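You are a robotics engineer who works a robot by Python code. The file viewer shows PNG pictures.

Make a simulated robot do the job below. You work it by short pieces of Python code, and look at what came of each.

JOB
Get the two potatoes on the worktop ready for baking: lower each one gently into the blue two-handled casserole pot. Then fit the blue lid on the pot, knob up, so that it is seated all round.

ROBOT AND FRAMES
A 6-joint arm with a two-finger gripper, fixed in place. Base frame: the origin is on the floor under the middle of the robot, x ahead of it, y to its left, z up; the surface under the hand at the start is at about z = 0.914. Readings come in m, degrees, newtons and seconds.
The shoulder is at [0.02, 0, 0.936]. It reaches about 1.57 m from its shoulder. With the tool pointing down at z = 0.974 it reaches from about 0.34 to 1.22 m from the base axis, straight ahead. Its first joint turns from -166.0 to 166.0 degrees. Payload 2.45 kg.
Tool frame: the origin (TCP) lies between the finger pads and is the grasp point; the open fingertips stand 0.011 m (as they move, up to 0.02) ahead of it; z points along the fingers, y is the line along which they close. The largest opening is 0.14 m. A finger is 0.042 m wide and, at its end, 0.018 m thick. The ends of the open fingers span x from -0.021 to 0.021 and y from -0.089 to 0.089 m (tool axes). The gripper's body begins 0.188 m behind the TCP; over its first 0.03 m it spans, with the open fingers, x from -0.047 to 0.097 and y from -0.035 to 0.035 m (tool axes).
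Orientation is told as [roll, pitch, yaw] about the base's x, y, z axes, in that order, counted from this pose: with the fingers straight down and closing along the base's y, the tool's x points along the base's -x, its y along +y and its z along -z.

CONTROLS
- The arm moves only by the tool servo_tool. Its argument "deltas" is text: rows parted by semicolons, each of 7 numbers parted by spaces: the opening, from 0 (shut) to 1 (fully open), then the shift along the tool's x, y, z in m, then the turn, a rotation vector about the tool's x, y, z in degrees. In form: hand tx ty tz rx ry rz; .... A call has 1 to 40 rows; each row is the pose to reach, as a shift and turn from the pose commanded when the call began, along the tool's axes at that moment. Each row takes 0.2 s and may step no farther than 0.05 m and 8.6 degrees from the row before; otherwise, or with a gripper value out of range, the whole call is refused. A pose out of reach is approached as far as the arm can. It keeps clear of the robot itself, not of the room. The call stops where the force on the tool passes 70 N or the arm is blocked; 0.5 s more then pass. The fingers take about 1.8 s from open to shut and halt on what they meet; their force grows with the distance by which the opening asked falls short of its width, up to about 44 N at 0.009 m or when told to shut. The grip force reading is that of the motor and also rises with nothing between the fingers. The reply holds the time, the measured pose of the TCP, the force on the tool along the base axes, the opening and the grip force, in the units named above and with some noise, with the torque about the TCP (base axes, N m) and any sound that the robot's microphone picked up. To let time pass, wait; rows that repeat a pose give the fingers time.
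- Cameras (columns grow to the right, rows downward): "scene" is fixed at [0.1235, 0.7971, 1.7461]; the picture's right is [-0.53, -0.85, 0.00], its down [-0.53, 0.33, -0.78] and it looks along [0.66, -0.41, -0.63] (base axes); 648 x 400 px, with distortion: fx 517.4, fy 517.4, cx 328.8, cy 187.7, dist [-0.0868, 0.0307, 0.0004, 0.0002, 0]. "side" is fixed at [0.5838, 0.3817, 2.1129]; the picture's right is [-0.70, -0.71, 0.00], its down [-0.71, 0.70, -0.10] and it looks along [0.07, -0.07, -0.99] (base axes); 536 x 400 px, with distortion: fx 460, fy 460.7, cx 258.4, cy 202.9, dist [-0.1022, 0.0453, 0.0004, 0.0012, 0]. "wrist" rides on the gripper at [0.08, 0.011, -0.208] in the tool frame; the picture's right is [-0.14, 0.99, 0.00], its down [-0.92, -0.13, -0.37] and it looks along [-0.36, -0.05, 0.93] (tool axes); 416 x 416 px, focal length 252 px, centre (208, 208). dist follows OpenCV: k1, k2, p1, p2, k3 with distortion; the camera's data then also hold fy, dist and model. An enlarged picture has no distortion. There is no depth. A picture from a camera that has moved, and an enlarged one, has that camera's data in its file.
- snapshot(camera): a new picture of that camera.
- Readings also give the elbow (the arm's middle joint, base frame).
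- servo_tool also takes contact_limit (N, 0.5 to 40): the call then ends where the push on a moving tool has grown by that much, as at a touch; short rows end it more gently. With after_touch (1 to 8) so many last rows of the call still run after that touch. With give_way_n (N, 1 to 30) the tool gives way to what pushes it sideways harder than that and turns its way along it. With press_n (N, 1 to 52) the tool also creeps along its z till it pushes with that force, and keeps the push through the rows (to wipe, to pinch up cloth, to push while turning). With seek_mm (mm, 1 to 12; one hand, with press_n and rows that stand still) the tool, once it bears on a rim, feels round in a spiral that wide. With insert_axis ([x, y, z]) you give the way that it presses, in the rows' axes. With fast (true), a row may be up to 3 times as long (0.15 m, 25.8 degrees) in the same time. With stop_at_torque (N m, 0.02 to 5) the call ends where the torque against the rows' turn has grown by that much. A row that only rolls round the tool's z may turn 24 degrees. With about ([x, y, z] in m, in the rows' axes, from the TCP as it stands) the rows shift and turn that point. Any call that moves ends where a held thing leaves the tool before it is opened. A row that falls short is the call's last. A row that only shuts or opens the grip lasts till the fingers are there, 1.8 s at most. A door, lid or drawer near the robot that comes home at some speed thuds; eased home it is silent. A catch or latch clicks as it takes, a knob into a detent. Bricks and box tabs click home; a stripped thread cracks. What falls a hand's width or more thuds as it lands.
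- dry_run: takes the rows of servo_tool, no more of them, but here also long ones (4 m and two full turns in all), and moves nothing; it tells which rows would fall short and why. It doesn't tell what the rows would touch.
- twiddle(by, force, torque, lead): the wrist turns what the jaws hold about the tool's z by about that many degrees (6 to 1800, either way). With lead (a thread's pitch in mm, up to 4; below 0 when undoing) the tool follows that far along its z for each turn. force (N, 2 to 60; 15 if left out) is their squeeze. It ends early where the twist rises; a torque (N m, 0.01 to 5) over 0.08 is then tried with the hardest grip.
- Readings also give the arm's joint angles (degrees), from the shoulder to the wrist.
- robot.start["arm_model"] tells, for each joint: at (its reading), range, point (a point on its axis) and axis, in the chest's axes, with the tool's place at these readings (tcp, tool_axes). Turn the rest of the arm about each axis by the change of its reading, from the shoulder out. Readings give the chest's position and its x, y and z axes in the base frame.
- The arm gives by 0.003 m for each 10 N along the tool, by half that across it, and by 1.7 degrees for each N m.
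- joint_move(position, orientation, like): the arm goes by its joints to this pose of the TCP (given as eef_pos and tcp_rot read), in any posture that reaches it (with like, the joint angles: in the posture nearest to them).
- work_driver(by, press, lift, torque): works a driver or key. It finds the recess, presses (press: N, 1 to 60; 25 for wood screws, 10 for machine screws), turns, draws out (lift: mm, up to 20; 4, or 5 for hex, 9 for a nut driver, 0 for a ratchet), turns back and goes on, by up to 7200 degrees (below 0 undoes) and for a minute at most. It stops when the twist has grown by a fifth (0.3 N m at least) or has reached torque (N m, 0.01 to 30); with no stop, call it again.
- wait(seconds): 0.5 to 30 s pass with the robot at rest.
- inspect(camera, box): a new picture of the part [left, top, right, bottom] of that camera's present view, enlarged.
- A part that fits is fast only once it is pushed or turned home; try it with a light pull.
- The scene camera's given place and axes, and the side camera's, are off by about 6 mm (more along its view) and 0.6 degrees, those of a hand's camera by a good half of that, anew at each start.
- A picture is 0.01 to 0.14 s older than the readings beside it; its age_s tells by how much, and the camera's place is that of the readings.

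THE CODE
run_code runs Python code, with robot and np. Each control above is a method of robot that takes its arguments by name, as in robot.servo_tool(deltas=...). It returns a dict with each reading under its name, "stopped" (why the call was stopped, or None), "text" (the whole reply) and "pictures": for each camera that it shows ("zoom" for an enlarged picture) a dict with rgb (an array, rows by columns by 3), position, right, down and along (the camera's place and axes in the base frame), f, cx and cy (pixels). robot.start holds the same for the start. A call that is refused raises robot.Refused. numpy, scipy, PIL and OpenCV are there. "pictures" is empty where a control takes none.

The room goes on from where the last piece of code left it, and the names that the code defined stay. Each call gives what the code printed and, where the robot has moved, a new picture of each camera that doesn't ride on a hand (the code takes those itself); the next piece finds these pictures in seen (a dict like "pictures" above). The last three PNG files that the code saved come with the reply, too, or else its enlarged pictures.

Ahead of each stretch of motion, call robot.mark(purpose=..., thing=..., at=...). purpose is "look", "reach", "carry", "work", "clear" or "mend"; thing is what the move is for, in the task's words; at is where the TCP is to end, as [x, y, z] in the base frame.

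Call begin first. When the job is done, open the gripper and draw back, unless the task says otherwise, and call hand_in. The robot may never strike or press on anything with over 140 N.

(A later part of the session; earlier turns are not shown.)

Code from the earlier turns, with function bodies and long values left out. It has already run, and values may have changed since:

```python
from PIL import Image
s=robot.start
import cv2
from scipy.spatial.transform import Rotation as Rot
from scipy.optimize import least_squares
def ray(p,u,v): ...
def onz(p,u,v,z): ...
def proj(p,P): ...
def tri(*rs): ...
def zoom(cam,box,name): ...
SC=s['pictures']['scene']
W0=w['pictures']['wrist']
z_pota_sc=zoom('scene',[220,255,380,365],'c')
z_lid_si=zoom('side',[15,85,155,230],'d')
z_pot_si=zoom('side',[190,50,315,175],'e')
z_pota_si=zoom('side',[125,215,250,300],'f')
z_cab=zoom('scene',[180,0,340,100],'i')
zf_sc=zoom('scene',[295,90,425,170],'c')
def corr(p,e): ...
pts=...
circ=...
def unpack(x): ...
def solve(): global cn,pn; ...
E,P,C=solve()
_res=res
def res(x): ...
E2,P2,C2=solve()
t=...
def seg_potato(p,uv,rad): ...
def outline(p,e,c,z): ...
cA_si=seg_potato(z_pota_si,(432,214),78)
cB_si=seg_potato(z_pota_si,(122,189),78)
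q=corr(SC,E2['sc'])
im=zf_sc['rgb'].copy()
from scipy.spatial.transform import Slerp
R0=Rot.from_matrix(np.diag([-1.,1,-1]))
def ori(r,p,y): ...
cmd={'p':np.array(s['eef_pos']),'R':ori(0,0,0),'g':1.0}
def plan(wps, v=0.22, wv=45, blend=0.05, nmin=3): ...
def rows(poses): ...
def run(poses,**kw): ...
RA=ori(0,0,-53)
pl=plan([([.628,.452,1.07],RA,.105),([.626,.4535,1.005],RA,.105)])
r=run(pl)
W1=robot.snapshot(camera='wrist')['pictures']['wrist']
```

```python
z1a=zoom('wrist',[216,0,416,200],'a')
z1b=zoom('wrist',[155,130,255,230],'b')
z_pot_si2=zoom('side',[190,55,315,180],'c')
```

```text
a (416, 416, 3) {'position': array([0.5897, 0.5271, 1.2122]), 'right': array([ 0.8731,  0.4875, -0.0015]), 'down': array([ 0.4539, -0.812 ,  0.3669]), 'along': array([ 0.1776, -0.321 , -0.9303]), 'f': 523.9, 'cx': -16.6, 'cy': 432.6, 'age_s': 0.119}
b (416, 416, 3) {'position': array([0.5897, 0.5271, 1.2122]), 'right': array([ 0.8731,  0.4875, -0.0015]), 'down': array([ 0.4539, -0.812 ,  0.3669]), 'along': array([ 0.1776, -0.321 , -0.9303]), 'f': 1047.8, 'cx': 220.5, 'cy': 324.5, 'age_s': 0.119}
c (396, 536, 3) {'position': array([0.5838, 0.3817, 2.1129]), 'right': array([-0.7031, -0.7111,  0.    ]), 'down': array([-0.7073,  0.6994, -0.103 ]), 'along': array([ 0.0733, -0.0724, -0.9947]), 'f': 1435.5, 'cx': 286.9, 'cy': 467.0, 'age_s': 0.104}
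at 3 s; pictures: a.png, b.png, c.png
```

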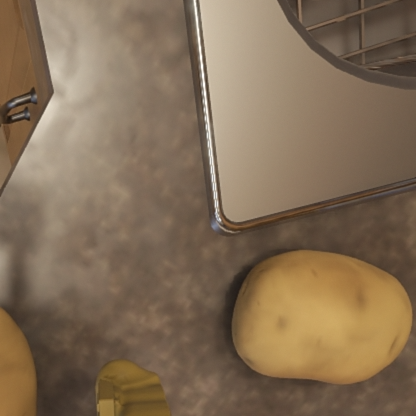

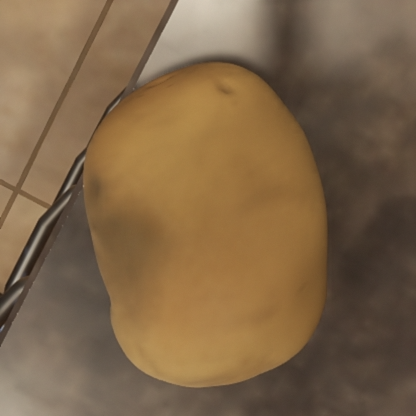

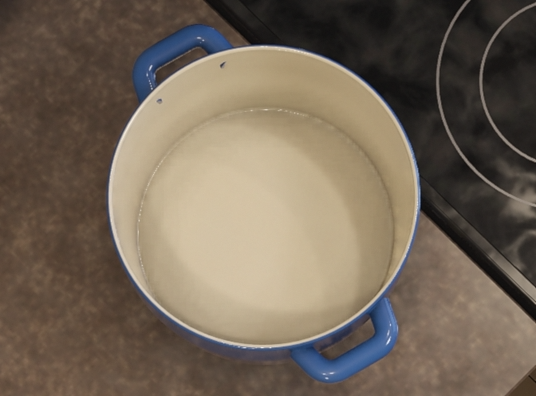

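```python
pts['sink'].append(('w',z1a,220,228));pts['cin'].append(('w',z1a,53,92))
pts['b1'].append(('w',z1a,393,346));pts['b2'].append(('w',z1a,361,298));pts['b3'].append(('w',z1a,281,323));pts['a1'].append(('w',z1b,225,89))
pts['a2']=[('sc',z_pota_sc,513,269),('si',z_pota_si,469,258),('w',z1b,96,186)]
E2,P2,C2=solve()
cA_w=seg_potato(z1b,(207,225),150);cB_w=seg_potato(z1a,(322,317),80)
for z in (.92,.93,.94):
    print(z);outline(z1b,E2['w'],cA_w,z);outline(z_pota_si,E2['si'],cA_si,z);outline(z_pota_si,E2['si'],cB_si,z)
print(tri(ray(corr(z_pota_sc,E2['sc']),480,247),ray(corr(z_pota_si,E2['si']),432,214),ray(corr(z1b,E2['w']),207,225)))
print(tri(ray(corr(z_pota_sc,E2['sc']),156,160),ray(corr(z_pota_si,E2['si']),122,189),ray(corr(z1a,E2['w']),320,317)))
for Wp,rr in ((W0,s),(W1,r)):
    print(ori(*rr['tcp_rot']).inv().apply(Wp['position']-rr['eef_pos']))
```

```text
16.417221955533844 1.4969078444109496
sc [-0.7  0.3  9.9] [ 0.19 -0.08 -0.34]
si [-2.1 -0.5  6. ] [ 0.32  0.19 -0.01]
w [ 0.6 -0.2 -5.2] [ 0.07 -0.02  0.02]
sink [0.7029 0.5911 0.9089]
cin [0.5888 0.6017 0.9056]
cout [0.5903 0.0497 0.9052]
glass [0.6089 0.0285 0.9136]
b1 [0.7989 0.582  0.9507]
b2 [0.7643 0.5894 0.9562]
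b3 [0.7402 0.5625 0.9534]
a1 [0.6106 0.4932 0.9423]
m1 [0.9494 0.1606 1.0002]
m2 [0.9349 0.1038 1.0012]
knob [1.048  0.5608 0.9654]
h1 [0.9486 0.4849 1.3907]
h2 [0.9481 0.4353 1.3908]
cabgap [0.9505 0.4614 1.343 ]
a2 [0.5924 0.4558 0.951 ]
potrim [0.8314 0.1596 1.0202 0.121 ]
lidrim [1.0472 0.5606 0.9179 0.1229]
ring [ 0.7423 -0.1181  0.9161  0.1125]
0.92
[0.6285 0.4497] -55.6 -0.0497 0.0485 -0.0348 0.0352 [  0.0693 -51.    ]
[0.6277 0.455 ] -54.8 -0.0473 0.0461 -0.0324 0.0338 [  0.0659 -52.    ]
[0.77   0.5782] 17.0 -0.0454 0.0478 -0.0346 0.0336 [ 0.0674 23.    ]
0.93
[0.6272 0.4524] -55.6 -0.048 0.0469 -0.0336 0.034 [  0.0669 -51.    ]
[0.6274 0.4544] -54.8 -0.0469 0.0457 -0.0321 0.0335 [  0.0653 -52.    ]
[0.7684 0.5766] 17.0 -0.0451 0.0474 -0.0343 0.0333 [ 0.0668 23.    ]
0.94
[0.6259 0.4551] -55.6 -0.0464 0.0453 -0.0324 0.0328 [  0.0646 -51.    ]
[0.627  0.4538] -54.8 -0.0465 0.0453 -0.0318 0.0332 [  0.0648 -52.    ]
[0.7669 0.5749] 17.0 -0.0447 0.047 -0.034 0.033 [ 0.0663 23.    ]
(array([0.62598128, 0.45452698, 0.92922791]), [np.float64(0.0006918816803053947), np.float64(0.0006712610268314926), np.float64(0.0005059587742708352)])
(array([0.76805595, 0.57698106, 0.93117916]), [np.float64(0.0009776206268429007), np.float64(0.0003672118978345484), np.float64(0.0011386749681732986)])
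[ 0.0791  0.0138 -0.2055]
[ 0.07917189  0.01269775 -0.20698461]
at 3 s; pictures: none, as the robot has not moved
```

```python
cmd['p']=cmd['p']+np.array([.001,.002,-.0007])
robot.mark(purpose='reach',thing='first potato',at=[.6263,.4543,.935])
pl=plan([([.6263,.4543,.935],RA,.092)],v=.12)
pe=pl[-1][0]
pl+=[(pe,RA,.058/.14),(pe,RA,.058/.14)]
r=run(pl)
W2=robot.snapshot(camera='wrist')['pictures']['wrist']
Image.fromarray(W2['rgb']).resize((832,832),Image.LANCZOS).save('w1.png')
zz=zoom('scene',[290,270,400,370],'a')
```

```text
time: 5.6
eef_pos: [0.6277, 0.4539, 0.9325]
tcp_rot: [0.1, 0.3, -52.9]
ft_force: [-0.5, -1.0, 0.4]
mean force: [-0.26, -0.67, 1.08]
wrist_torque: [-0.06, 0.03, -0.05]
opening: 0.0644
grasp_force: 24.6
joint angles: [-36.7, 21.7, 0.0, 108.1, 0.3, 50.1, 89.5]
elbow: [0.2644, 0.1824, 1.5688]
joints allow a turn about the tool's z of: [80.0, -260.0]
 | stopped: None | cmd [0.6263 0.4543 0.935 ]
a (398, 648, 3) {'position': array([0.1235, 0.7971, 1.7461]), 'right': array([-0.5266, -0.8501,  0.    ]), 'down': array([-0.5331,  0.3302, -0.779 ]), 'along': array([ 0.6622, -0.4102, -0.6271]), 'f': 2018.4, 'cx': 259.9, 'cy': -321.7, 'age_s': 0.106}
at 6 s; pictures: scene, side, w1.png, a.png
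```

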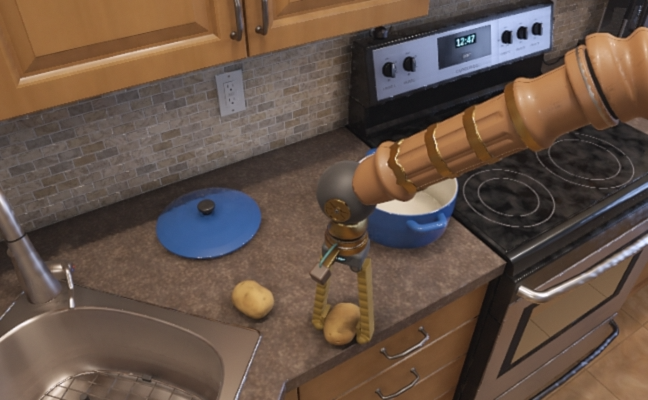

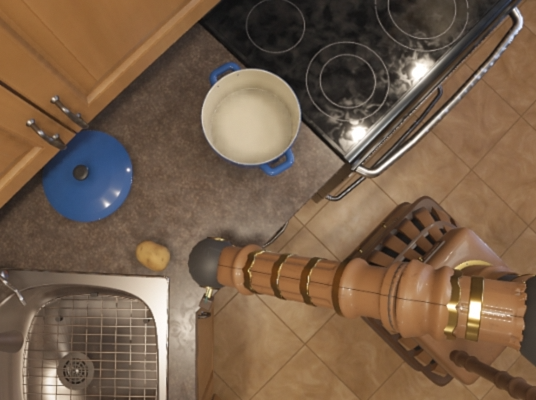

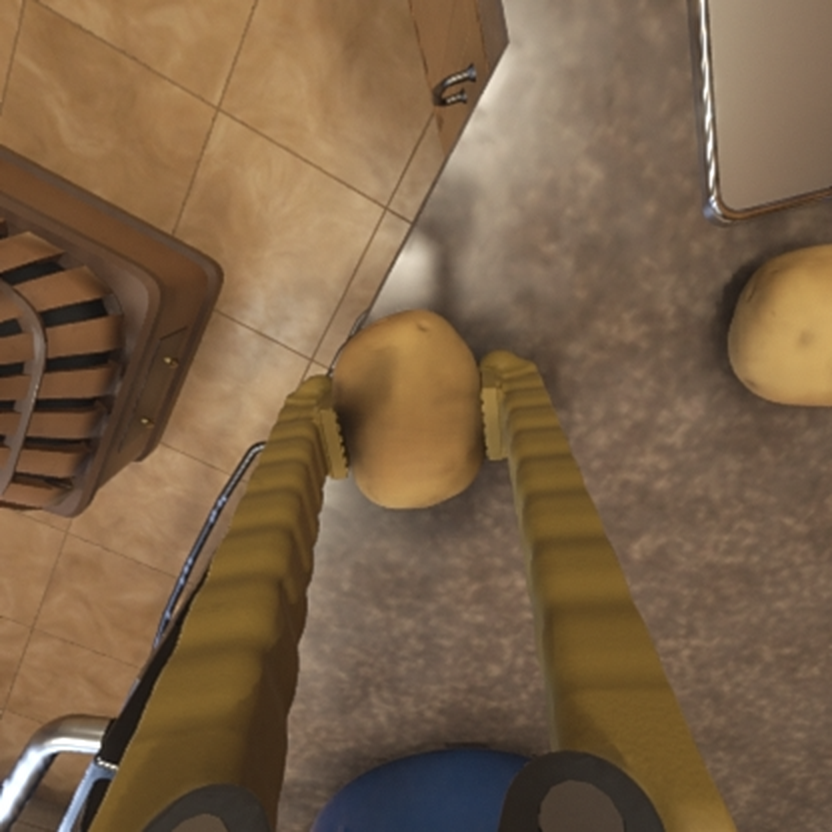

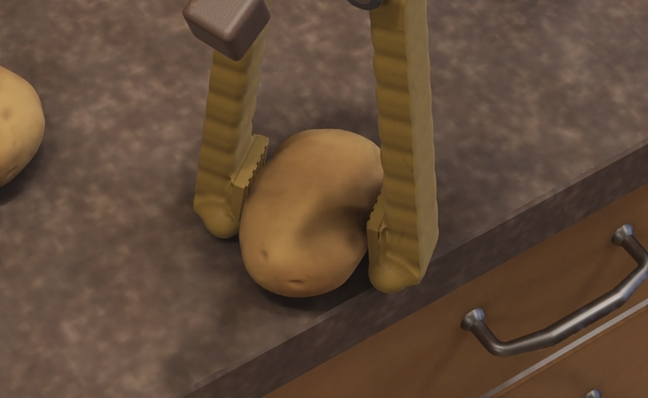

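```python
pot=np.array([.8305,.1597]);ax=np.array([np.cos(np.radians(-53)),np.sin(np.radians(-53))])
a=pot+.052*ax
robot.mark(purpose='carry',thing='first potato',at=[*a,.94])
pl=plan([([.6263,.4543,1.01],RA,.058),([.70,.35,1.10],RA,.058),([*a,1.10],RA,.058),([*a,.956],RA,.058)],v=.2,blend=.04)
print(len(pl),robot.dry_run(deltas=rows(pl))['text'])
r=run(pl)
W3=robot.snapshot(camera='wrist')['pictures']['wrist']
Image.fromarray(W3['rgb']).resize((832,832),Image.LANCZOS).save('w1.png')
```

```text
20 every row is in reach
time: 10.0
eef_pos: [0.8608, 0.1173, 0.9526]
tcp_rot: [-0.2, 0.1, -53.1]
ft_force: [0.6, -0.3, -1.7]
wrist_torque: [-0.03, 0.06, -0.01]
opening: 0.0644
grasp_force: 24.0
joint angles: [-7.9, 27.4, 0.0, 96.0, 0.0, 56.8, 60.9]
elbow: [0.3797, 0.0468, 1.5348]
joints allow a turn about the tool's z of: [110.0, -230.0]
 | stopped: None | cmd [0.8618 0.1182 0.956 ]
at 10 s; pictures: scene, side, w1.png
```

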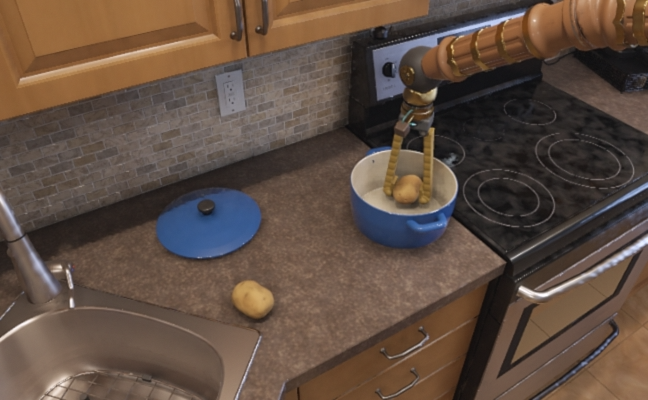

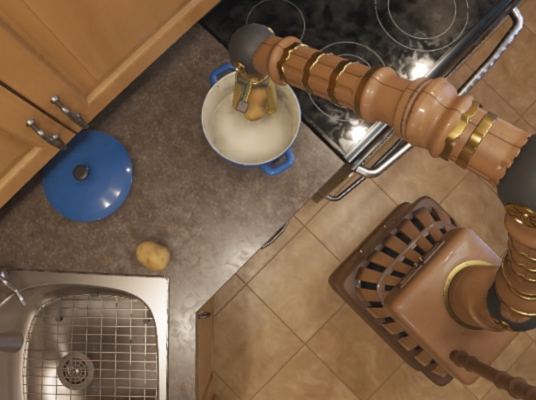

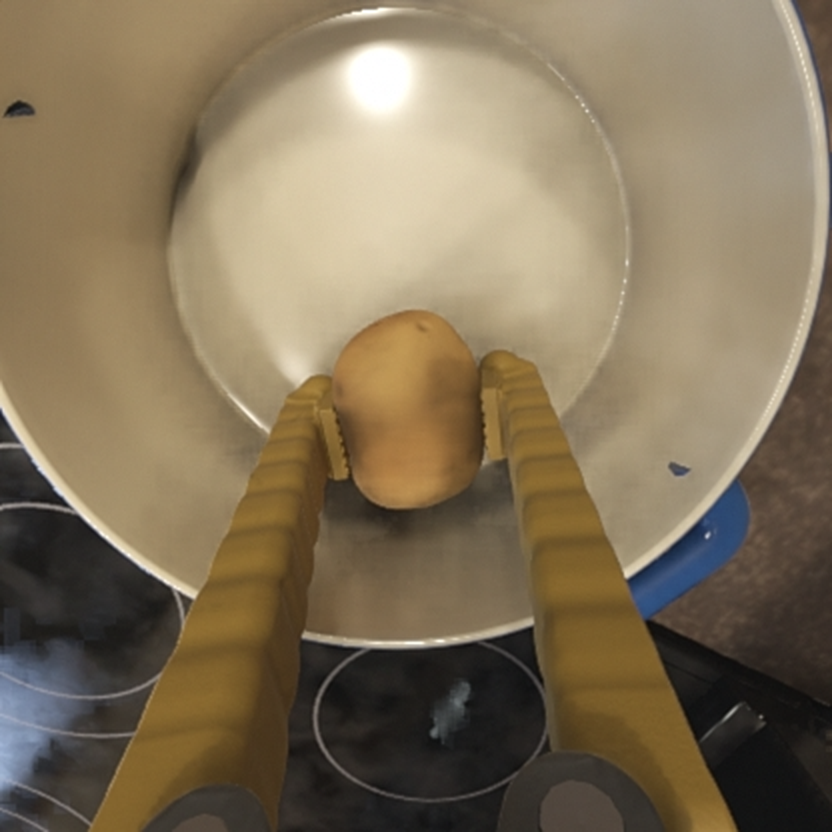

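```python
z3=zoom('wrist',[208,150,416,358],'a')
p0=cmd['p'].copy()
pl=[(p0-[0,0,.003*i],RA,.058/.14) for i in range(1,9)]
r=run(pl,contact_limit=2.0)
```

```text
a (416, 416, 3) {'position': array([0.8229, 0.1876, 1.1598]), 'right': array([ 0.8744,  0.4854, -0.0023]), 'down': array([ 0.452 , -0.8125,  0.3682]), 'along': array([ 0.1768, -0.3229, -0.9298]), 'f': 503.8, 'cx': 0.0, 'cy': 116.0, 'age_s': 0.119}
time: 11.9
eef_pos: [0.8619, 0.1174, 0.9385]
tcp_rot: [-0.2, 0.1, -53.1]
ft_force: [0.3, -0.6, -1.9]
wrist_torque: [-0.01, -0.01, -0.02]
opening: 0.0644
grasp_force: 24.9
joint angles: [-8.0, 27.9, 0.0, 96.7, 0.0, 55.6, 61.0]
elbow: [0.3876, 0.0502, 1.5311]
joints allow a turn about the tool's z of: [110.0, -230.0]
 | stopped: stopped in row 7: the force on the tool changed by as much as was asked; the commanded pose now lies on the row's line, as far along as the tool got | cmd [0.8619 0.1174 0.9385]
["stopped in row 7: the force on the tool changed by as much as was asked; the commanded pose now lies on the row's line, as far along as the tool got"]
at 12 s; pictures: scene, side, a.png
```

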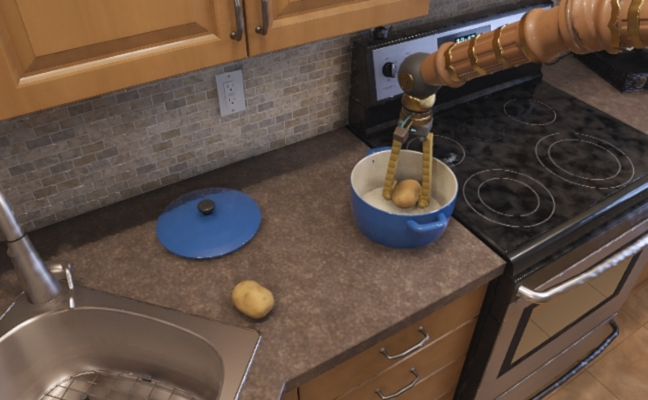

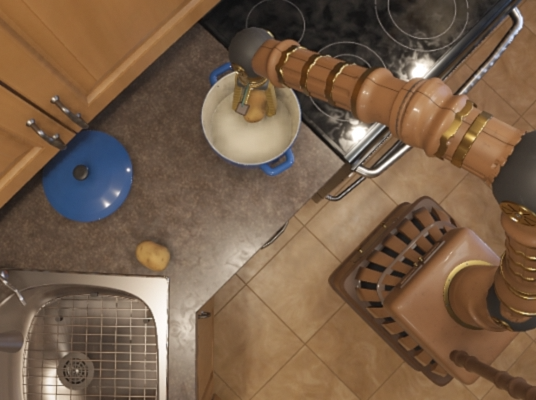

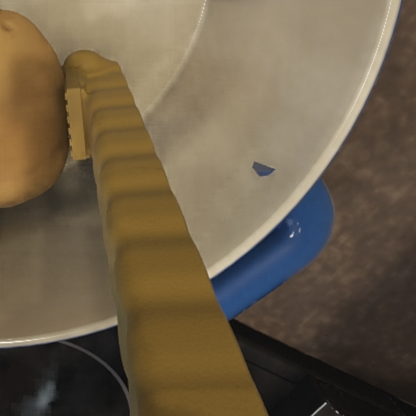

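```python
p0=cmd['p'].copy()
robot.mark(purpose='clear',thing='first potato',at=[p0[0],p0[1],1.055])
p1=p0-[0,0,.0008]
pre=[(p1,RA,.058/.14),(p1,RA,.082/.14)]
save=dict(cmd);cmd.update(p=p1,g=.082/.14)
pl=pre+plan([([p0[0],p0[1],.99],RA,.082),([p0[0]-.008,p0[1]+.012,1.06],RA,.082)],v=.2)
cmd.update(save)
r=run(pl)
W4=robot.snapshot(camera='wrist')['pictures']['wrist']
z4=zoom('wrist',[60,0,340,280],'a')
RB=ori(0,0,22)
robot.mark(purpose='reach',thing='second potato',at=[.768,.5765,.935])
pl=plan([([.835,.21,1.085],ori(0,0,-40),.088),([.785,.49,1.07],ori(0,0,10),.10),([.768,.5765,1.0],RB,.10)],v=.24,blend=.06)
print(len(pl),robot.dry_run(deltas=rows(pl))['text'])
r=run(pl)
W5=robot.snapshot(camera='wrist')['pictures']['wrist']
Image.fromarray(W5['rgb']).resize((832,832),Image.LANCZOS).save('w1.png')
z5=zoom('wrist',[155,135,255,235],'b')
```

```text
time: 14.5
eef_pos: [0.8502, 0.1292, 1.0613]
tcp_rot: [0.3, 0.0, -53.0]
ft_force: [-0.4, 0.7, 0.8]
wrist_torque: [-0.01, -0.02, 0.06]
opening: 0.082
grasp_force: 0.0
joint angles: [-8.8, 23.0, 0.0, 91.0, 0.1, 65.7, 61.8]
elbow: [0.3341, 0.0507, 1.5639]
joints allow a turn about the tool's z of: [110.0, -230.0]
 | stopped: None | cmd [0.8539 0.1294 1.06  ]
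a (416, 416, 3) {'position': array([0.8112, 0.1991, 1.2688]), 'right': array([0.874 , 0.4858, 0.0037]), 'down': array([ 0.4503, -0.813 ,  0.3693]), 'along': array([ 0.1824, -0.3211, -0.9294]), 'f': 374.2, 'cx': 219.9, 'cy': 309.0, 'age_s': 0.096}
14 every row is in reach
time: 17.7
eef_pos: [0.7663, 0.5783, 1.0038]
tcp_rot: [-0.2, -0.4, 21.9]
ft_force: [0.4, 0.1, 0.3]
wrist_torque: [0.01, 0.08, 0.0]
opening: 0.1004
grasp_force: 0.0
joint angles: [-37.9, 32.7, 0.0, 80.8, -0.4, 66.1, 16.1]
elbow: [0.3519, 0.2564, 1.5002]
joints allow a turn about the tool's z of: [150.0, -180.0]
 | stopped: None | cmd [0.768  0.5765 1.    ]
b (416, 416, 3) {'position': array([0.6869, 0.5589, 1.2094]), 'right': array([-0.2405,  0.9706, -0.0031]), 'down': array([0.8999, 0.2242, 0.3742]), 'along': array([ 0.3639,  0.0872, -0.9273]), 'f': 1047.8, 'cx': 220.5, 'cy': 303.7, 'age_s': 0.124}
at 18 s; pictures: scene, side, a.png, w1.png, b.png
```

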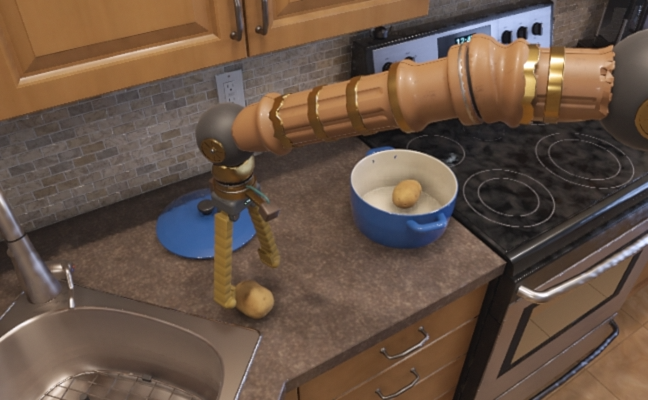

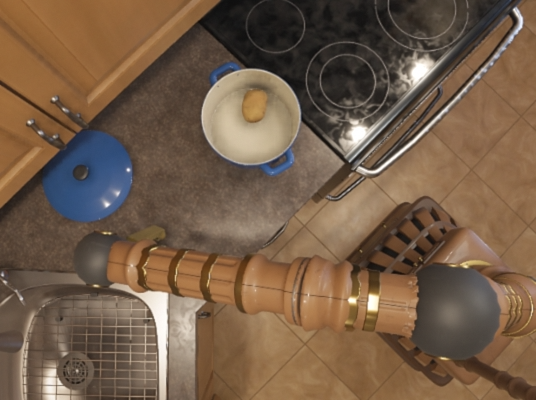

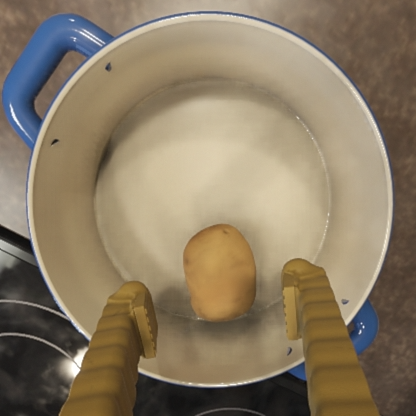

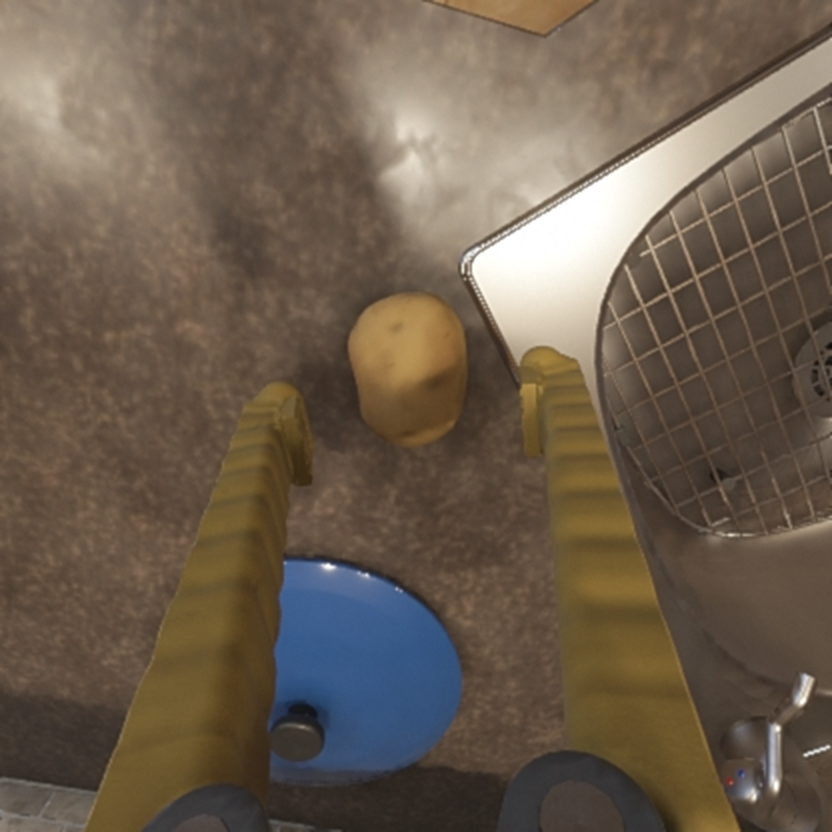

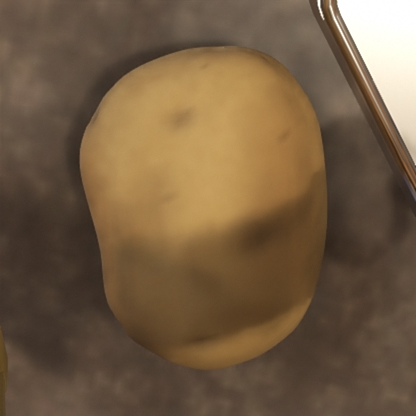

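```python
z5k=zoom('wrist',[115,330,185,400],'a')
z5l=zoom('wrist',[110,270,240,400],'b')
zk_sc=zoom('scene',[180,190,234,224],'c')
pts['b2'].append(('w',z5,254,238));pts['b3'].append(('w',z5,181,118));pts['b1'].append(('w',z5,201,339))
pts['cin'].append(('w',W5,272.3,17.7));pts['sink'].append(('w',W5,232,131))
pts['m1'].append(('w',z4,345,302));pts['m2']+= [('w',z4,289,351),('w',z3,263,169)]
circ['potrim'].append(('w',z4,[(26,200),(210,12),(394,200),(215,388),(75,73),(340,66)]))
E2,P2,C2=solve()
cB_w=seg_potato(z5,(205,207),150)
for z in (.93,.935):outline(z5,E2['w'],cB_w,z)
q=corr(z4,E2['w'])
for uv in[(218,224),(222,321),(183,262),(256,270)]:
    X=onz(q,*uv,.937)[:2];print(X.round(4),((X-pot)@ax).round(4))
```

```text
a (416, 416, 3) {'position': array([0.6869, 0.5589, 1.2094]), 'right': array([-0.2405,  0.9706, -0.0031]), 'down': array([0.8999, 0.2242, 0.3742]), 'along': array([ 0.3639,  0.0872, -0.9273]), 'f': 1496.9, 'cx': 552.7, 'cy': -725.0, 'age_s': 0.124}
b (416, 416, 3) {'position': array([0.6869, 0.5589, 1.2094]), 'right': array([-0.2405,  0.9706, -0.0031]), 'down': array([0.8999, 0.2242, 0.3742]), 'along': array([ 0.3639,  0.0872, -0.9273]), 'f': 806.0, 'cx': 313.6, 'cy': -198.4, 'age_s': 0.124}
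c (398, 648, 3) {'position': array([0.1235, 0.7971, 1.7461]), 'right': array([-0.5266, -0.8501,  0.    ]), 'down': array([-0.5331,  0.3302, -0.779 ]), 'along': array([ 0.6622, -0.4102, -0.6271]), 'f': 6012.9, 'cx': 1747.4, 'cy': -27.2, 'age_s': 0.105}
96.57724984638928 42.00711468349291
sc [-2.3  0.3 12.9] [ 0.21  0.05 -0.2 ]
si [-2.2 -0.3  9.7] [0.25 0.19 0.21]
w [ 1.3  0.1 -5.1] [ 0.22 -0.1   0.22]
sink [0.7027 0.5909 0.9116]
cin [0.589  0.6016 0.9091]
cout [0.5884 0.053  0.9087]
glass [0.6068 0.0317 0.9168]
b1 [0.7978 0.5812 0.9531]
b2 [0.7637 0.5885 0.9587]
b3 [0.7394 0.5621 0.956 ]
a1 [0.6105 0.4938 0.9449]
m1 [0.9462 0.1611 1.002 ]
m2 [0.9296 0.107  1.0063]
knob [1.0454 0.5592 0.9683]
h1 [0.9467 0.4837 1.3909]
h2 [0.946  0.4344 1.391 ]
cabgap [0.9484 0.4604 1.3435]
a2 [0.5922 0.4567 0.9533]
potrim [0.8286 0.1611 1.0227 0.1202]
lidrim [1.0447 0.5591 0.9211 0.1222]
ring [ 0.7388 -0.1143  0.9194  0.1118]
[0.7694 0.5755] 15.0 -0.0462 0.0485 -0.035 0.0336 [ 0.0675 22.    ]
[0.7679 0.5752] 15.0 -0.0454 0.0477 -0.0344 0.033 [ 0.0663 22.    ]
[0.8357 0.1562] 0.0059
[0.8841 0.076 ] 0.0991
[0.824  0.1104] 0.0355
[0.8868 0.1362] 0.0527
at 18 s; pictures: a.png, b.png, c.png
```

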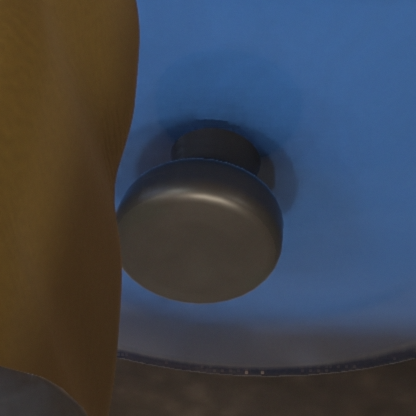

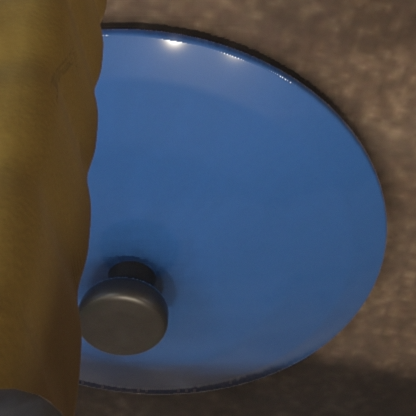

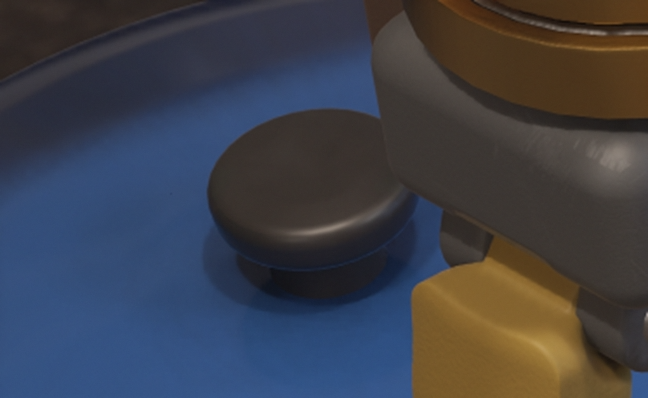

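```python
pts['m1'].append(pts['m2'].pop())
circ['lidrim'].append(('w',z5l,[(120,28),(220,43),(300,83),(360,142),(386,225),(362,305),(300,359),(230,387),(160,394),(100,388)]))
E2,P2,C2=solve()
cmd['p']=cmd['p']+np.array([-.001,.0012,.002])
pB=np.array([.768,.5753,.9355])
robot.mark(purpose='reach',thing='second potato',at=list(pB))
pl=plan([(pB,RB,.090)],v=.12)
pl+=[(pB,RB,.059/.14),(pB,RB,.059/.14)]
r=run(pl)
W6=robot.snapshot(camera='wrist')['pictures']['wrist']
Image.fromarray(W6['rgb']).resize((832,832),Image.LANCZOS).save('w1.png')
```

```text
23.260566054351127 1.825485960667514
sc [-3.3  0.5 12.8] [ 0.2   0.12 -0.22]
si [-2.9 -0.3  9.3] [0.26 0.25 0.24]
w [ 1.4  0.2 -4.6] [ 0.24 -0.15  0.21]
sink [0.7028 0.5908 0.9105]
cin [0.589  0.6015 0.908 ]
cout [0.5883 0.0519 0.9075]
glass [0.6067 0.0306 0.9157]
b1 [0.7981 0.581  0.9521]
b2 [0.764  0.5883 0.9576]
b3 [0.7397 0.5619 0.9549]
a1 [0.6105 0.4935 0.9438]
m1 [0.9463 0.1608 1.0017]
m2 [0.9312 0.1041 1.0027]
knob [1.0461 0.5587 0.9668]
h1 [0.9474 0.4835 1.3901]
h2 [0.9467 0.4342 1.3902]
cabgap [0.9491 0.4602 1.3426]
a2 [0.5923 0.4563 0.9523]
potrim [0.8287 0.1605 1.0219 0.1204]
lidrim [1.0453 0.5585 0.9194 0.1225]
ring [ 0.7389 -0.1157  0.9183  0.112 ]
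time: 20.3
eef_pos: [0.7663, 0.5751, 0.9366]
tcp_rot: [-0.1, -0.2, 21.9]
ft_force: [-0.2, -0.5, 0.8]
mean force: [-0.08, -0.33, 0.13]
wrist_torque: [0.01, 0.02, 0.0]
opening: 0.0649
grasp_force: 22.5
joint angles: [-37.7, 34.7, 0.0, 84.6, -0.3, 60.6, 16.0]
elbow: [0.3679, 0.268, 1.4817]
joints allow a turn about the tool's z of: [150.0, -180.0]
 | stopped: None | cmd [0.768  0.5753 0.9355]
at 20 s; pictures: scene, side, w1.png
```

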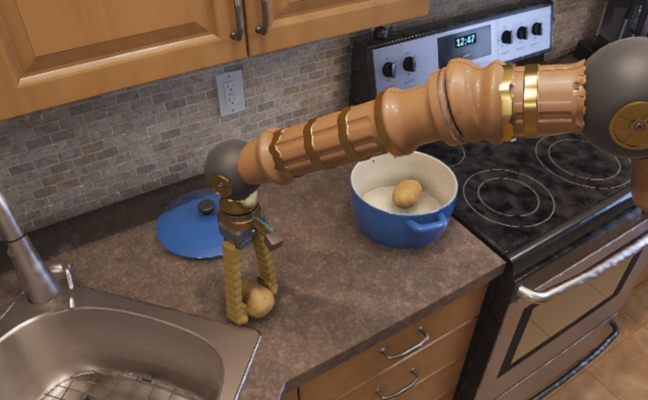

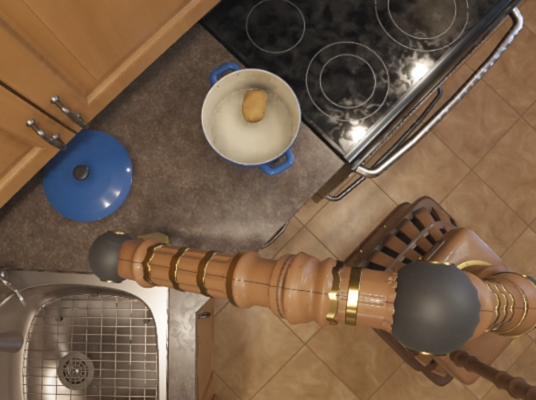

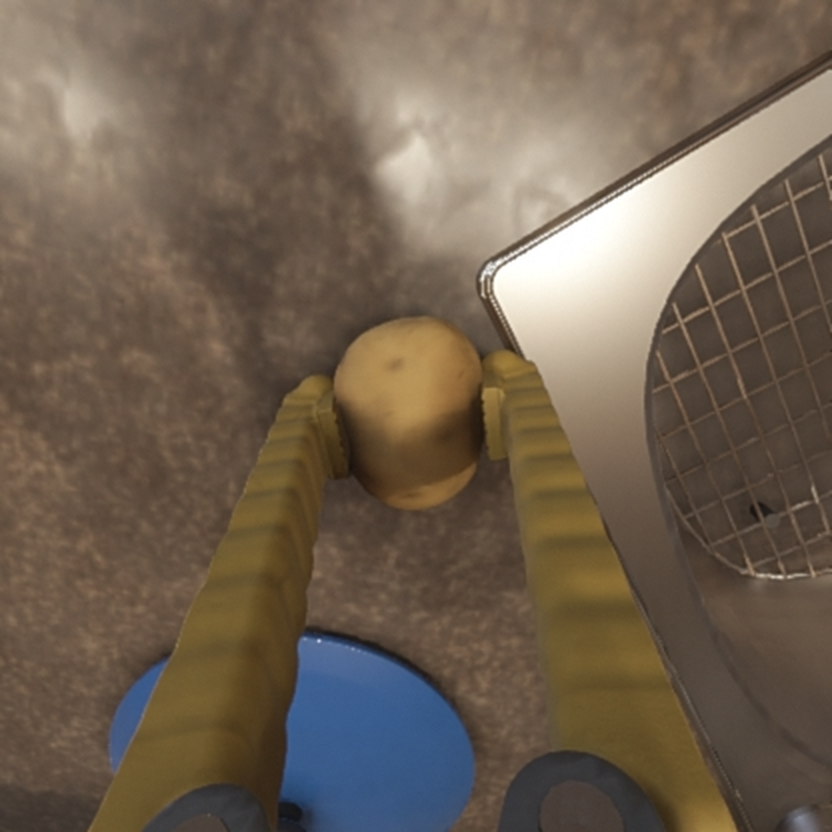

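```python
b=pot-.055*ax
robot.mark(purpose='carry',thing='second potato',at=[*b,.941])
pl=plan([([.768,.5753,1.0],RB,.059),([.785,.40,1.10],ori(0,0,-20),.059),([*b,1.10],RA,.059),([*b,.954],RA,.059)],v=.2,blend=.04)
print(len(pl),robot.dry_run(deltas=rows(pl))['text'])
r=run(pl)
W7=robot.snapshot(camera='wrist')['pictures']['wrist']
Image.fromarray(W7['rgb']).resize((832,832),Image.LANCZOS).save('w1.png')
```

```text
19 every row is in reach
time: 24.6
eef_pos: [0.7961, 0.2021, 0.9543]
tcp_rot: [0.1, -0.1, -53.0]
ft_force: [0.0, 0.2, -1.3]
wrist_torque: [-0.01, -0.01, -0.01]
opening: 0.0649
grasp_force: 22.2
joint angles: [-14.6, 23.9, 0.0, 101.9, 0.0, 54.1, 67.7]
elbow: [0.3371, 0.0817, 1.5554]
joints allow a turn about the tool's z of: [100.0, -240.0]
 | stopped: None | cmd [0.7974 0.2036 0.954 ]
at 25 s; pictures: scene, side, w1.png
```

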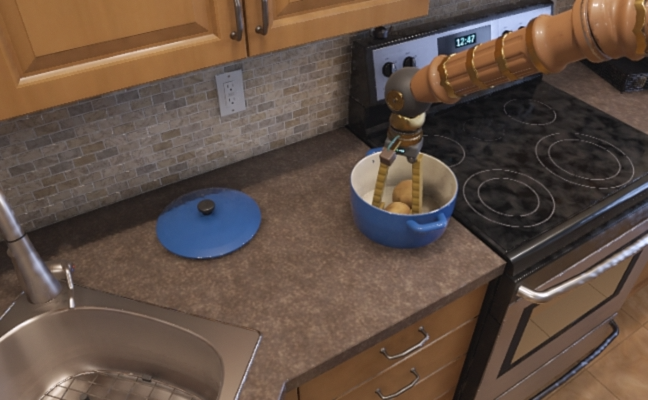

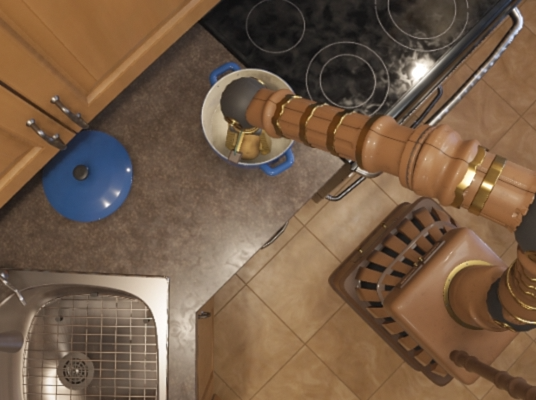

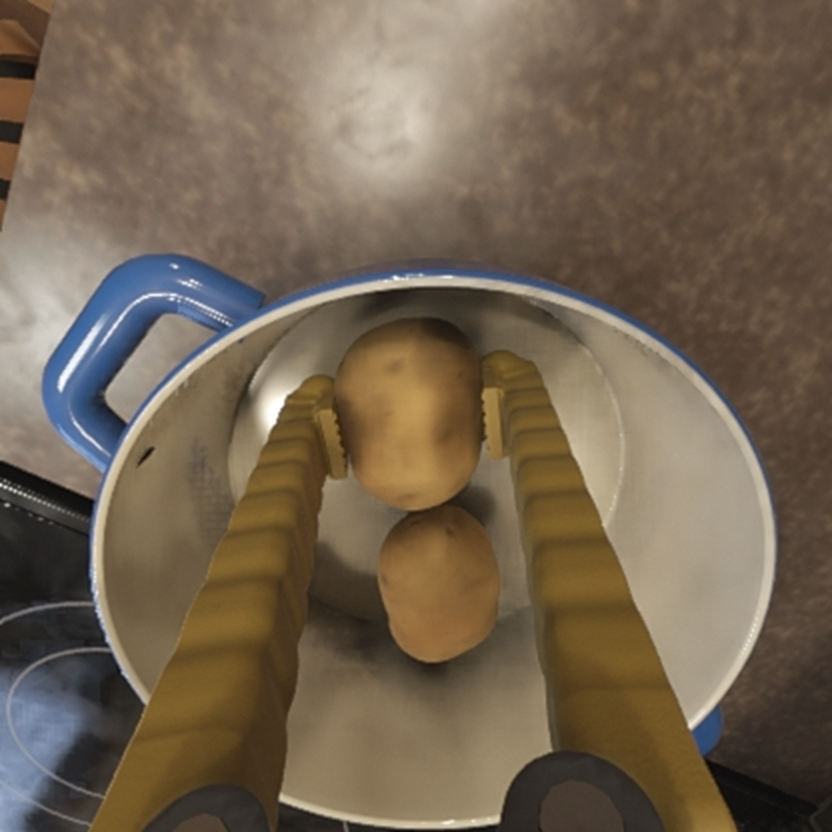

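```python
p0=cmd['p'].copy()
pl=[(p0-[0,0,.003*i],RA,.059/.14) for i in range(1,8)]
r=run(pl,contact_limit=2.5)
W8=robot.snapshot(camera='wrist')['pictures']['wrist']
zk_sc=zoom('scene',[180,190,234,224],'a')
zk_si=zoom('side',[55,152,107,192],'b')
```

```text
time: 26.3
eef_pos: [0.7981, 0.2013, 0.9432]
tcp_rot: [0.1, -0.1, -53.0]
ft_force: [-0.7, -0.1, -2.2]
wrist_torque: [-0.02, 0.0, 0.0]
opening: 0.0649
grasp_force: 22.7
joint angles: [-14.6, 24.4, 0.0, 102.4, 0.0, 53.1, 67.6]
elbow: [0.3442, 0.0839, 1.5518]
joints allow a turn about the tool's z of: [100.0, -240.0]
 | stopped: stopped in row 6: the force on the tool changed by as much as was asked; the commanded pose now lies on the row's line, as far along as the tool got | cmd [0.7981 0.2013 0.9432]
["stopped in row 6: the force on the tool changed by as much as was asked; the commanded pose now lies on the row's line, as far along as the tool got"]
a (398, 648, 3) {'position': array([0.1235, 0.7971, 1.7461]), 'right': array([-0.5266, -0.8501,  0.    ]), 'down': array([-0.5331,  0.3302, -0.779 ]), 'along': array([ 0.6622, -0.4102, -0.6271]), 'f': 6012.9, 'cx': 1747.4, 'cy': -27.2, 'age_s': 0.126}
b (396, 536, 3) {'position': array([0.5838, 0.3817, 2.1129]), 'right': array([-0.7031, -0.7111,  0.    ]), 'down': array([-0.7073,  0.6994, -0.103 ]), 'along': array([ 0.0733, -0.0724, -0.9947]), 'f': 4441.1, 'cx': 2011.5, 'cy': 501.8, 'age_s': 0.096}
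at 26 s; pictures: scene, side, a.png, b.png
```

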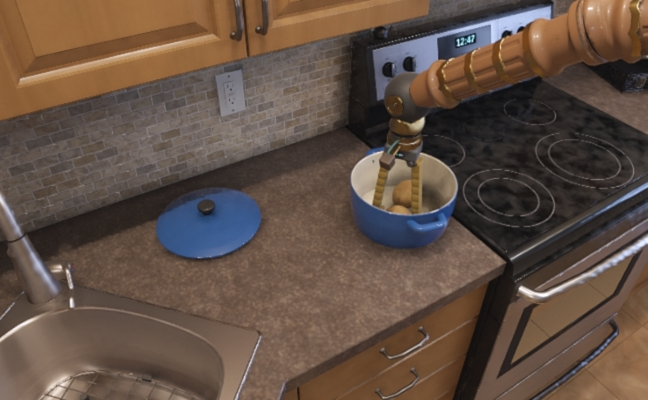

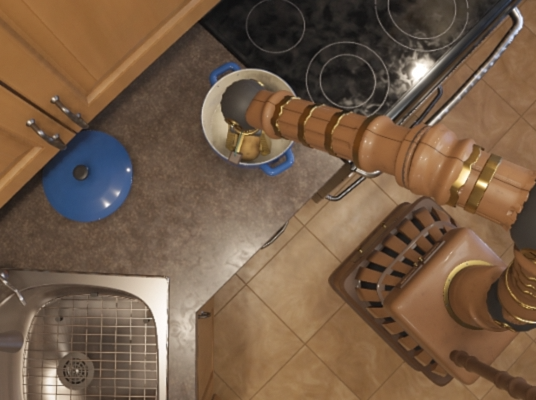

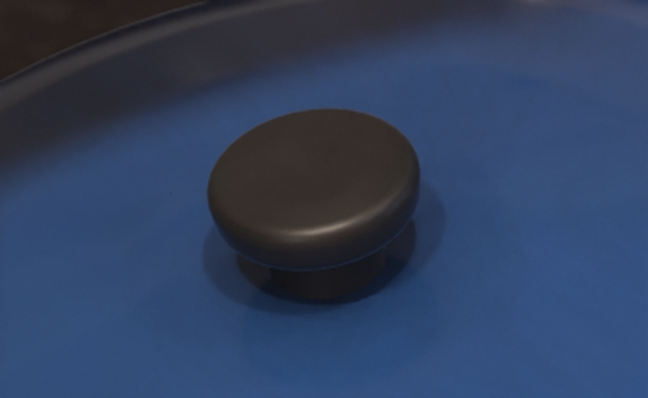

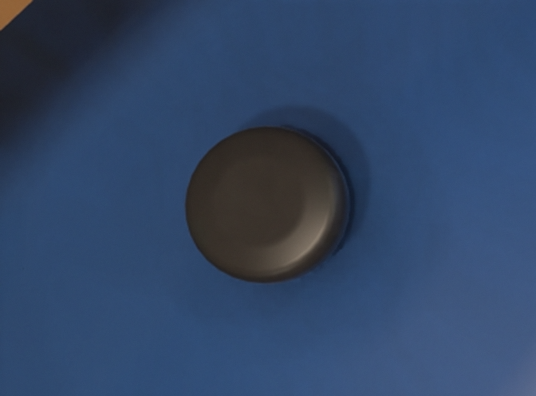

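```python
qs=corr(zk_sc,E2['sc']);qi=corr(zk_si,E2['si']);qw=corr(z5k,E2['w'])
K,e=tri(ray(qs,314,189),ray(qi,267,204.5),ray(qw,200,230));print('cap centre',K,e)
print('stem base front scene');
for z in (.936,.94,.944,.948):
    print(z,[np.linalg.norm(onz(qs,u,v,z)[:2]-K[:2]).round(4) for u,v in[(325,303),(275,291),(380,282)]],[np.linalg.norm(onz(qw,u,v,z)[:2]-K[:2]).round(4) for u,v in[(210,121),(176,137),(257,150)]])
def ring(c,rad,n=90):
    t=np.linspace(0,2*np.pi,n);return np.c_[c[0]+rad*np.cos(t),c[1]+rad*np.sin(t),np.full(n,c[2])]
def draw(q,items):
    im=q['rgb'].copy()
    for X,col in items:cv2.polylines(im,[(proj(q,X)*16).astype(np.int32)],False,col,1,cv2.LINE_AA,4)
    return im
it=[(ring(K+[0,0,.003],.0195),(255,0,0)),(ring(K-[0,0,.003],.0195),(255,255,0)),(ring(K-[0,0,.018],.011),(0,255,0))]
gam=lambda im:(255*(im/255.)**.55).astype(np.uint8)
Image.fromarray(np.hstack([gam(draw(qs,it)),gam(qs['rgb'])])).save('a.png');Image.fromarray(np.hstack([gam(draw(qw,it)),gam(qw['rgb'])])).save('b.png')
AM=s['arm_model'];CH=np.array(s['chest position'])
def fk(q):
    R=Rot.identity();t=np.zeros(3);out=[]
    for i in range(7):
        p=np.array(AM['point'][i]);a_=np.array(AM['axis'][i]);out.append(R.apply(p)+t+CH)
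        Ri=Rot.from_rotvec(a_*np.radians(q[i]-AM['at'][i]));t=R.apply(p-Ri.apply(p))+t;R=R*Ri
    return np.array(out),R.apply(AM['tcp'])+t+CH,R*R0
def ik(p,R):
    def f(q):
        _,t,Rq=fk(q);return np.r_[(t-p)*100,(Rq.inv()*R).as_rotvec()*30,q[2]]
    sol=least_squares(f,[-25,35,0,70,0,60,20]);return sol.x,sol.cost
for yaw in (0,20,28):
  for tilt in (0,10,15,20,25,30):
    q_,c_=ik(K,ori(0,-tilt,yaw));J=fk(q_)[0];print(yaw,tilt,q_.round(0),round(c_,4),'wrist',J[5].round(3),'fore',J[4].round(3))
```

```text
cap centre [1.04668588 0.5587555  0.96172093] [np.float64(0.00019314292988217098), np.float64(0.00017077445214035912), np.float64(0.00034619238863116284)]
stem base front scene
0.936 [np.float64(0.005), np.float64(0.0115), np.float64(0.0091)] [np.float64(0.0059), np.float64(0.0124), np.float64(0.0099)]
0.94 [np.float64(0.0094), np.float64(0.0116), np.float64(0.0108)] [np.float64(0.0102), np.float64(0.0118), np.float64(0.0095)]
0.944 [np.float64(0.014), np.float64(0.0134), np.float64(0.014)] [np.float64(0.015), np.float64(0.0133), np.float64(0.0116)]
0.948 [np.float64(0.0187), np.float64(0.0165), np.float64(0.0178)] [np.float64(0.02), np.float64(0.0165), np.float64(0.0154)]
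0 0 [-29.  58.   0.  36.   0.  86.  29.] 0.0 wrist [1.047 0.559 1.282] fore [0.719 0.381 1.305]
0 10 [-30.  51.  -0.  51.  -5.  70.  31.] 0.0 wrist [0.991 0.559 1.277] fore [0.673 0.376 1.352]
0 15 [-31.  48.  -0.  57.  -9.  62.  34.] 0.0 wrist [0.964 0.559 1.271] fore [0.653 0.375 1.367]
0 20 [-31.  46.   0.  62. -12.  55.  37.] 0.0 wrist [0.937 0.559 1.262] fore [0.633 0.374 1.378]
0 25 [-32.  44.   0.  67. -17.  49.  41.] 0.0 wrist [0.911 0.559 1.252] fore [0.615 0.374 1.386]
0 30 [-33.  43.   0.  71. -24.  43.  47.] 0.0 wrist [0.887 0.559 1.239] fore [0.599 0.374 1.39 ]
20 0 [-29.  58.  -0.  36.   0.  86.   9.] 0.0 wrist [1.047 0.559 1.282] fore [0.719 0.38  1.305]
20 10 [-29.  50.  -0.  52.  -2.  68.   9.] 0.0 wrist [0.994 0.54  1.277] fore [0.675 0.363 1.357]
20 15 [-29.  47.   0.  59.  -3.  59.  10.] 0.0 wrist [0.969 0.53  1.271] fore [0.655 0.355 1.374]
20 20 [-29.  45.  -0.  65.  -4.  51.  11.] 0.0 wrist [0.944 0.521 1.262] fore [0.636 0.348 1.386]
20 25 [-30.  43.  -0.  70.  -6.  43.  13.] 0.0 wrist [0.92  0.512 1.252] fore [0.619 0.342 1.395]
20 30 [-30.  41.  -0.  75.  -9.  35.  16.] 0.0 wrist [0.896 0.504 1.239] fore [0.604 0.336 1.4  ]
28 0 [-29.  58.  -0.  36.   0.  86.   1.] 0.0 wrist [1.047 0.559 1.282] fore [0.719 0.38  1.305]
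28 10 [-29.  50.   0.  52.  -0.  68.   1.] 0.0 wrist [0.998 0.533 1.277] fore [0.677 0.358 1.358]
28 15 [-29.  47.   0.  59.  -0.  59.   1.] 0.0 wrist [0.973 0.52  1.271] fore [0.658 0.348 1.374]
28 20 [-29.  45.   0.  65.  -0.  51.   1.] 0.0 wrist [0.95  0.507 1.262] fore [0.64  0.339 1.387]
28 25 [-29.  43.   0.  70.  -0.  42.   1.] 0.0 wrist [0.927 0.495 1.252] fore [0.624 0.33  1.396]
28 30 [-29.  41.  -0.  75.  -1.  34.   1.] 0.0 wrist [0.905 0.484 1.239] fore [0.61  0.322 1.401]
at 26 s; pictures: a.png, b.png
```

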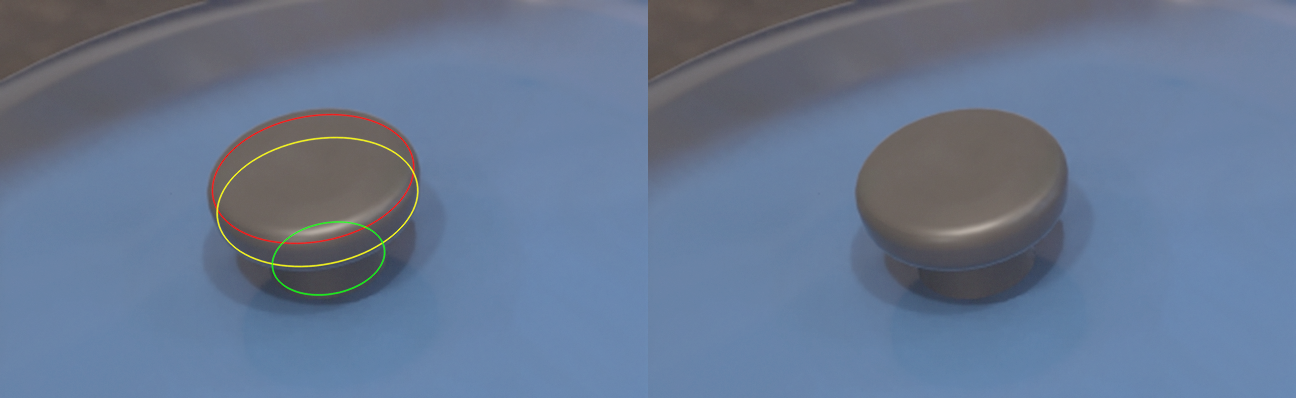

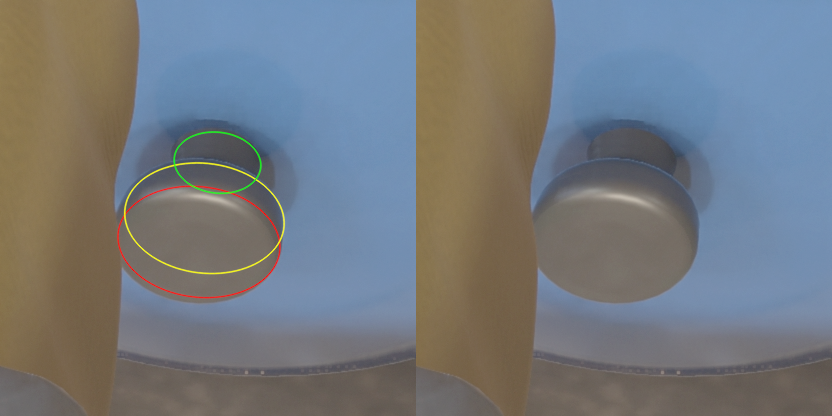

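```python
RL=ori(0,-25,20)
def segd(p,a_,b_):
    t=np.clip((p-a_)@(b_-a_)/((b_-a_)@(b_-a_)),0,1);return np.linalg.norm(p-a_-t*(b_-a_))
def clear(p,R):
    q_,c_=ik(p,R);J=fk(q_)[0]
    S=[(J[5],.05)]+[(J[5]+(J[4]-J[5])*t,.052) for t in np.linspace(.1,1,10)]+[(p+R.apply([0,0,-d]),.055) for d in (.2,.24,.28)]
    dc=min(np.hypot(max(0,.949-c[0]),max(0,1.342-c[2]))-rr for c,rr in S)
    dh=min(segd(c,np.array([.915,y,1.387]),np.array([.915,y,1.52]))-rr-.007 for c,rr in S for y in(.434,.4835))
    return round(dc,3),round(dh,3)
print(tri(ray(corr(z_cab,E2['sc']),246,160),ray(corr(z_lid_si,E2['si']),213,172)))
save=dict(cmd);cmd.update(p=np.array([.803,.196,1.06]),g=.082/.14)
pre=np.array([.997,.5407,1.0])
wpsL=[([.815,.25,1.095],ori(0,-5,-38),.08),([.91,.46,1.06],ori(0,-22,10),.072),(pre,RL,.07)]
for p,R,g in plan(wpsL,v=.22,blend=.06):print(p.round(3),clear(p,R))
cmd.update(save)
print('grasp',clear(K+[0,0,.007],RL),'lift',clear(K+[-.005,0,.02],RL))
# pad extent in the picture of the first grasp
q=corr(zz,E2['sc']);T=np.array([.627,.4541,.9332])
it=[]
for sy in (1,-1):
    it.append((T+RA.apply([[.015,sy*.0325,-.012],[.015,sy*.0325,.012],[-.015,sy*.0325,.012],[-.015,sy*.0325,-.012],[.015,sy*.0325,-.012]]),(255,0,0)))
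Image.fromarray(draw(q,it)[100:320,160:470]).resize((1240,880),Image.LANCZOS).save('a.png')
```

```text
(array([0.92373988, 0.4839638 , 1.39114004]), [np.float64(0.0010025931031013727), np.float64(0.0010025931031013486)])
[0.805 0.204 1.065] (np.float64(0.092), np.float64(0.195))
[0.808 0.22  1.076] (np.float64(0.094), np.float64(0.177))
[0.815 0.245 1.088] (np.float64(0.094), np.float64(0.15))
[0.827 0.277 1.09 ] (np.float64(0.094), np.float64(0.124))
[0.842 0.311 1.085] (np.float64(0.093), np.float64(0.102))
[0.858 0.345 1.079] (np.float64(0.091), np.float64(0.085))
[0.873 0.379 1.074] (np.float64(0.09), np.float64(0.073))
[0.889 0.413 1.068] (np.float64(0.088), np.float64(0.067))
[0.906 0.445 1.06 ] (np.float64(0.086), np.float64(0.065))
[0.927 0.473 1.047] (np.float64(0.077), np.float64(0.06))
[0.952 0.499 1.031] (np.float64(0.063), np.float64(0.051))
[0.975 0.52  1.016] (np.float64(0.055), np.float64(0.046))
[0.99  0.534 1.005] (np.float64(0.048), np.float64(0.048))
[0.997 0.541 1.   ] (np.float64(0.045), np.float64(0.051))
grasp (np.float64(0.038), np.float64(0.056)) lift (np.float64(0.028), np.float64(0.048))
at 26 s; pictures: a.png
```

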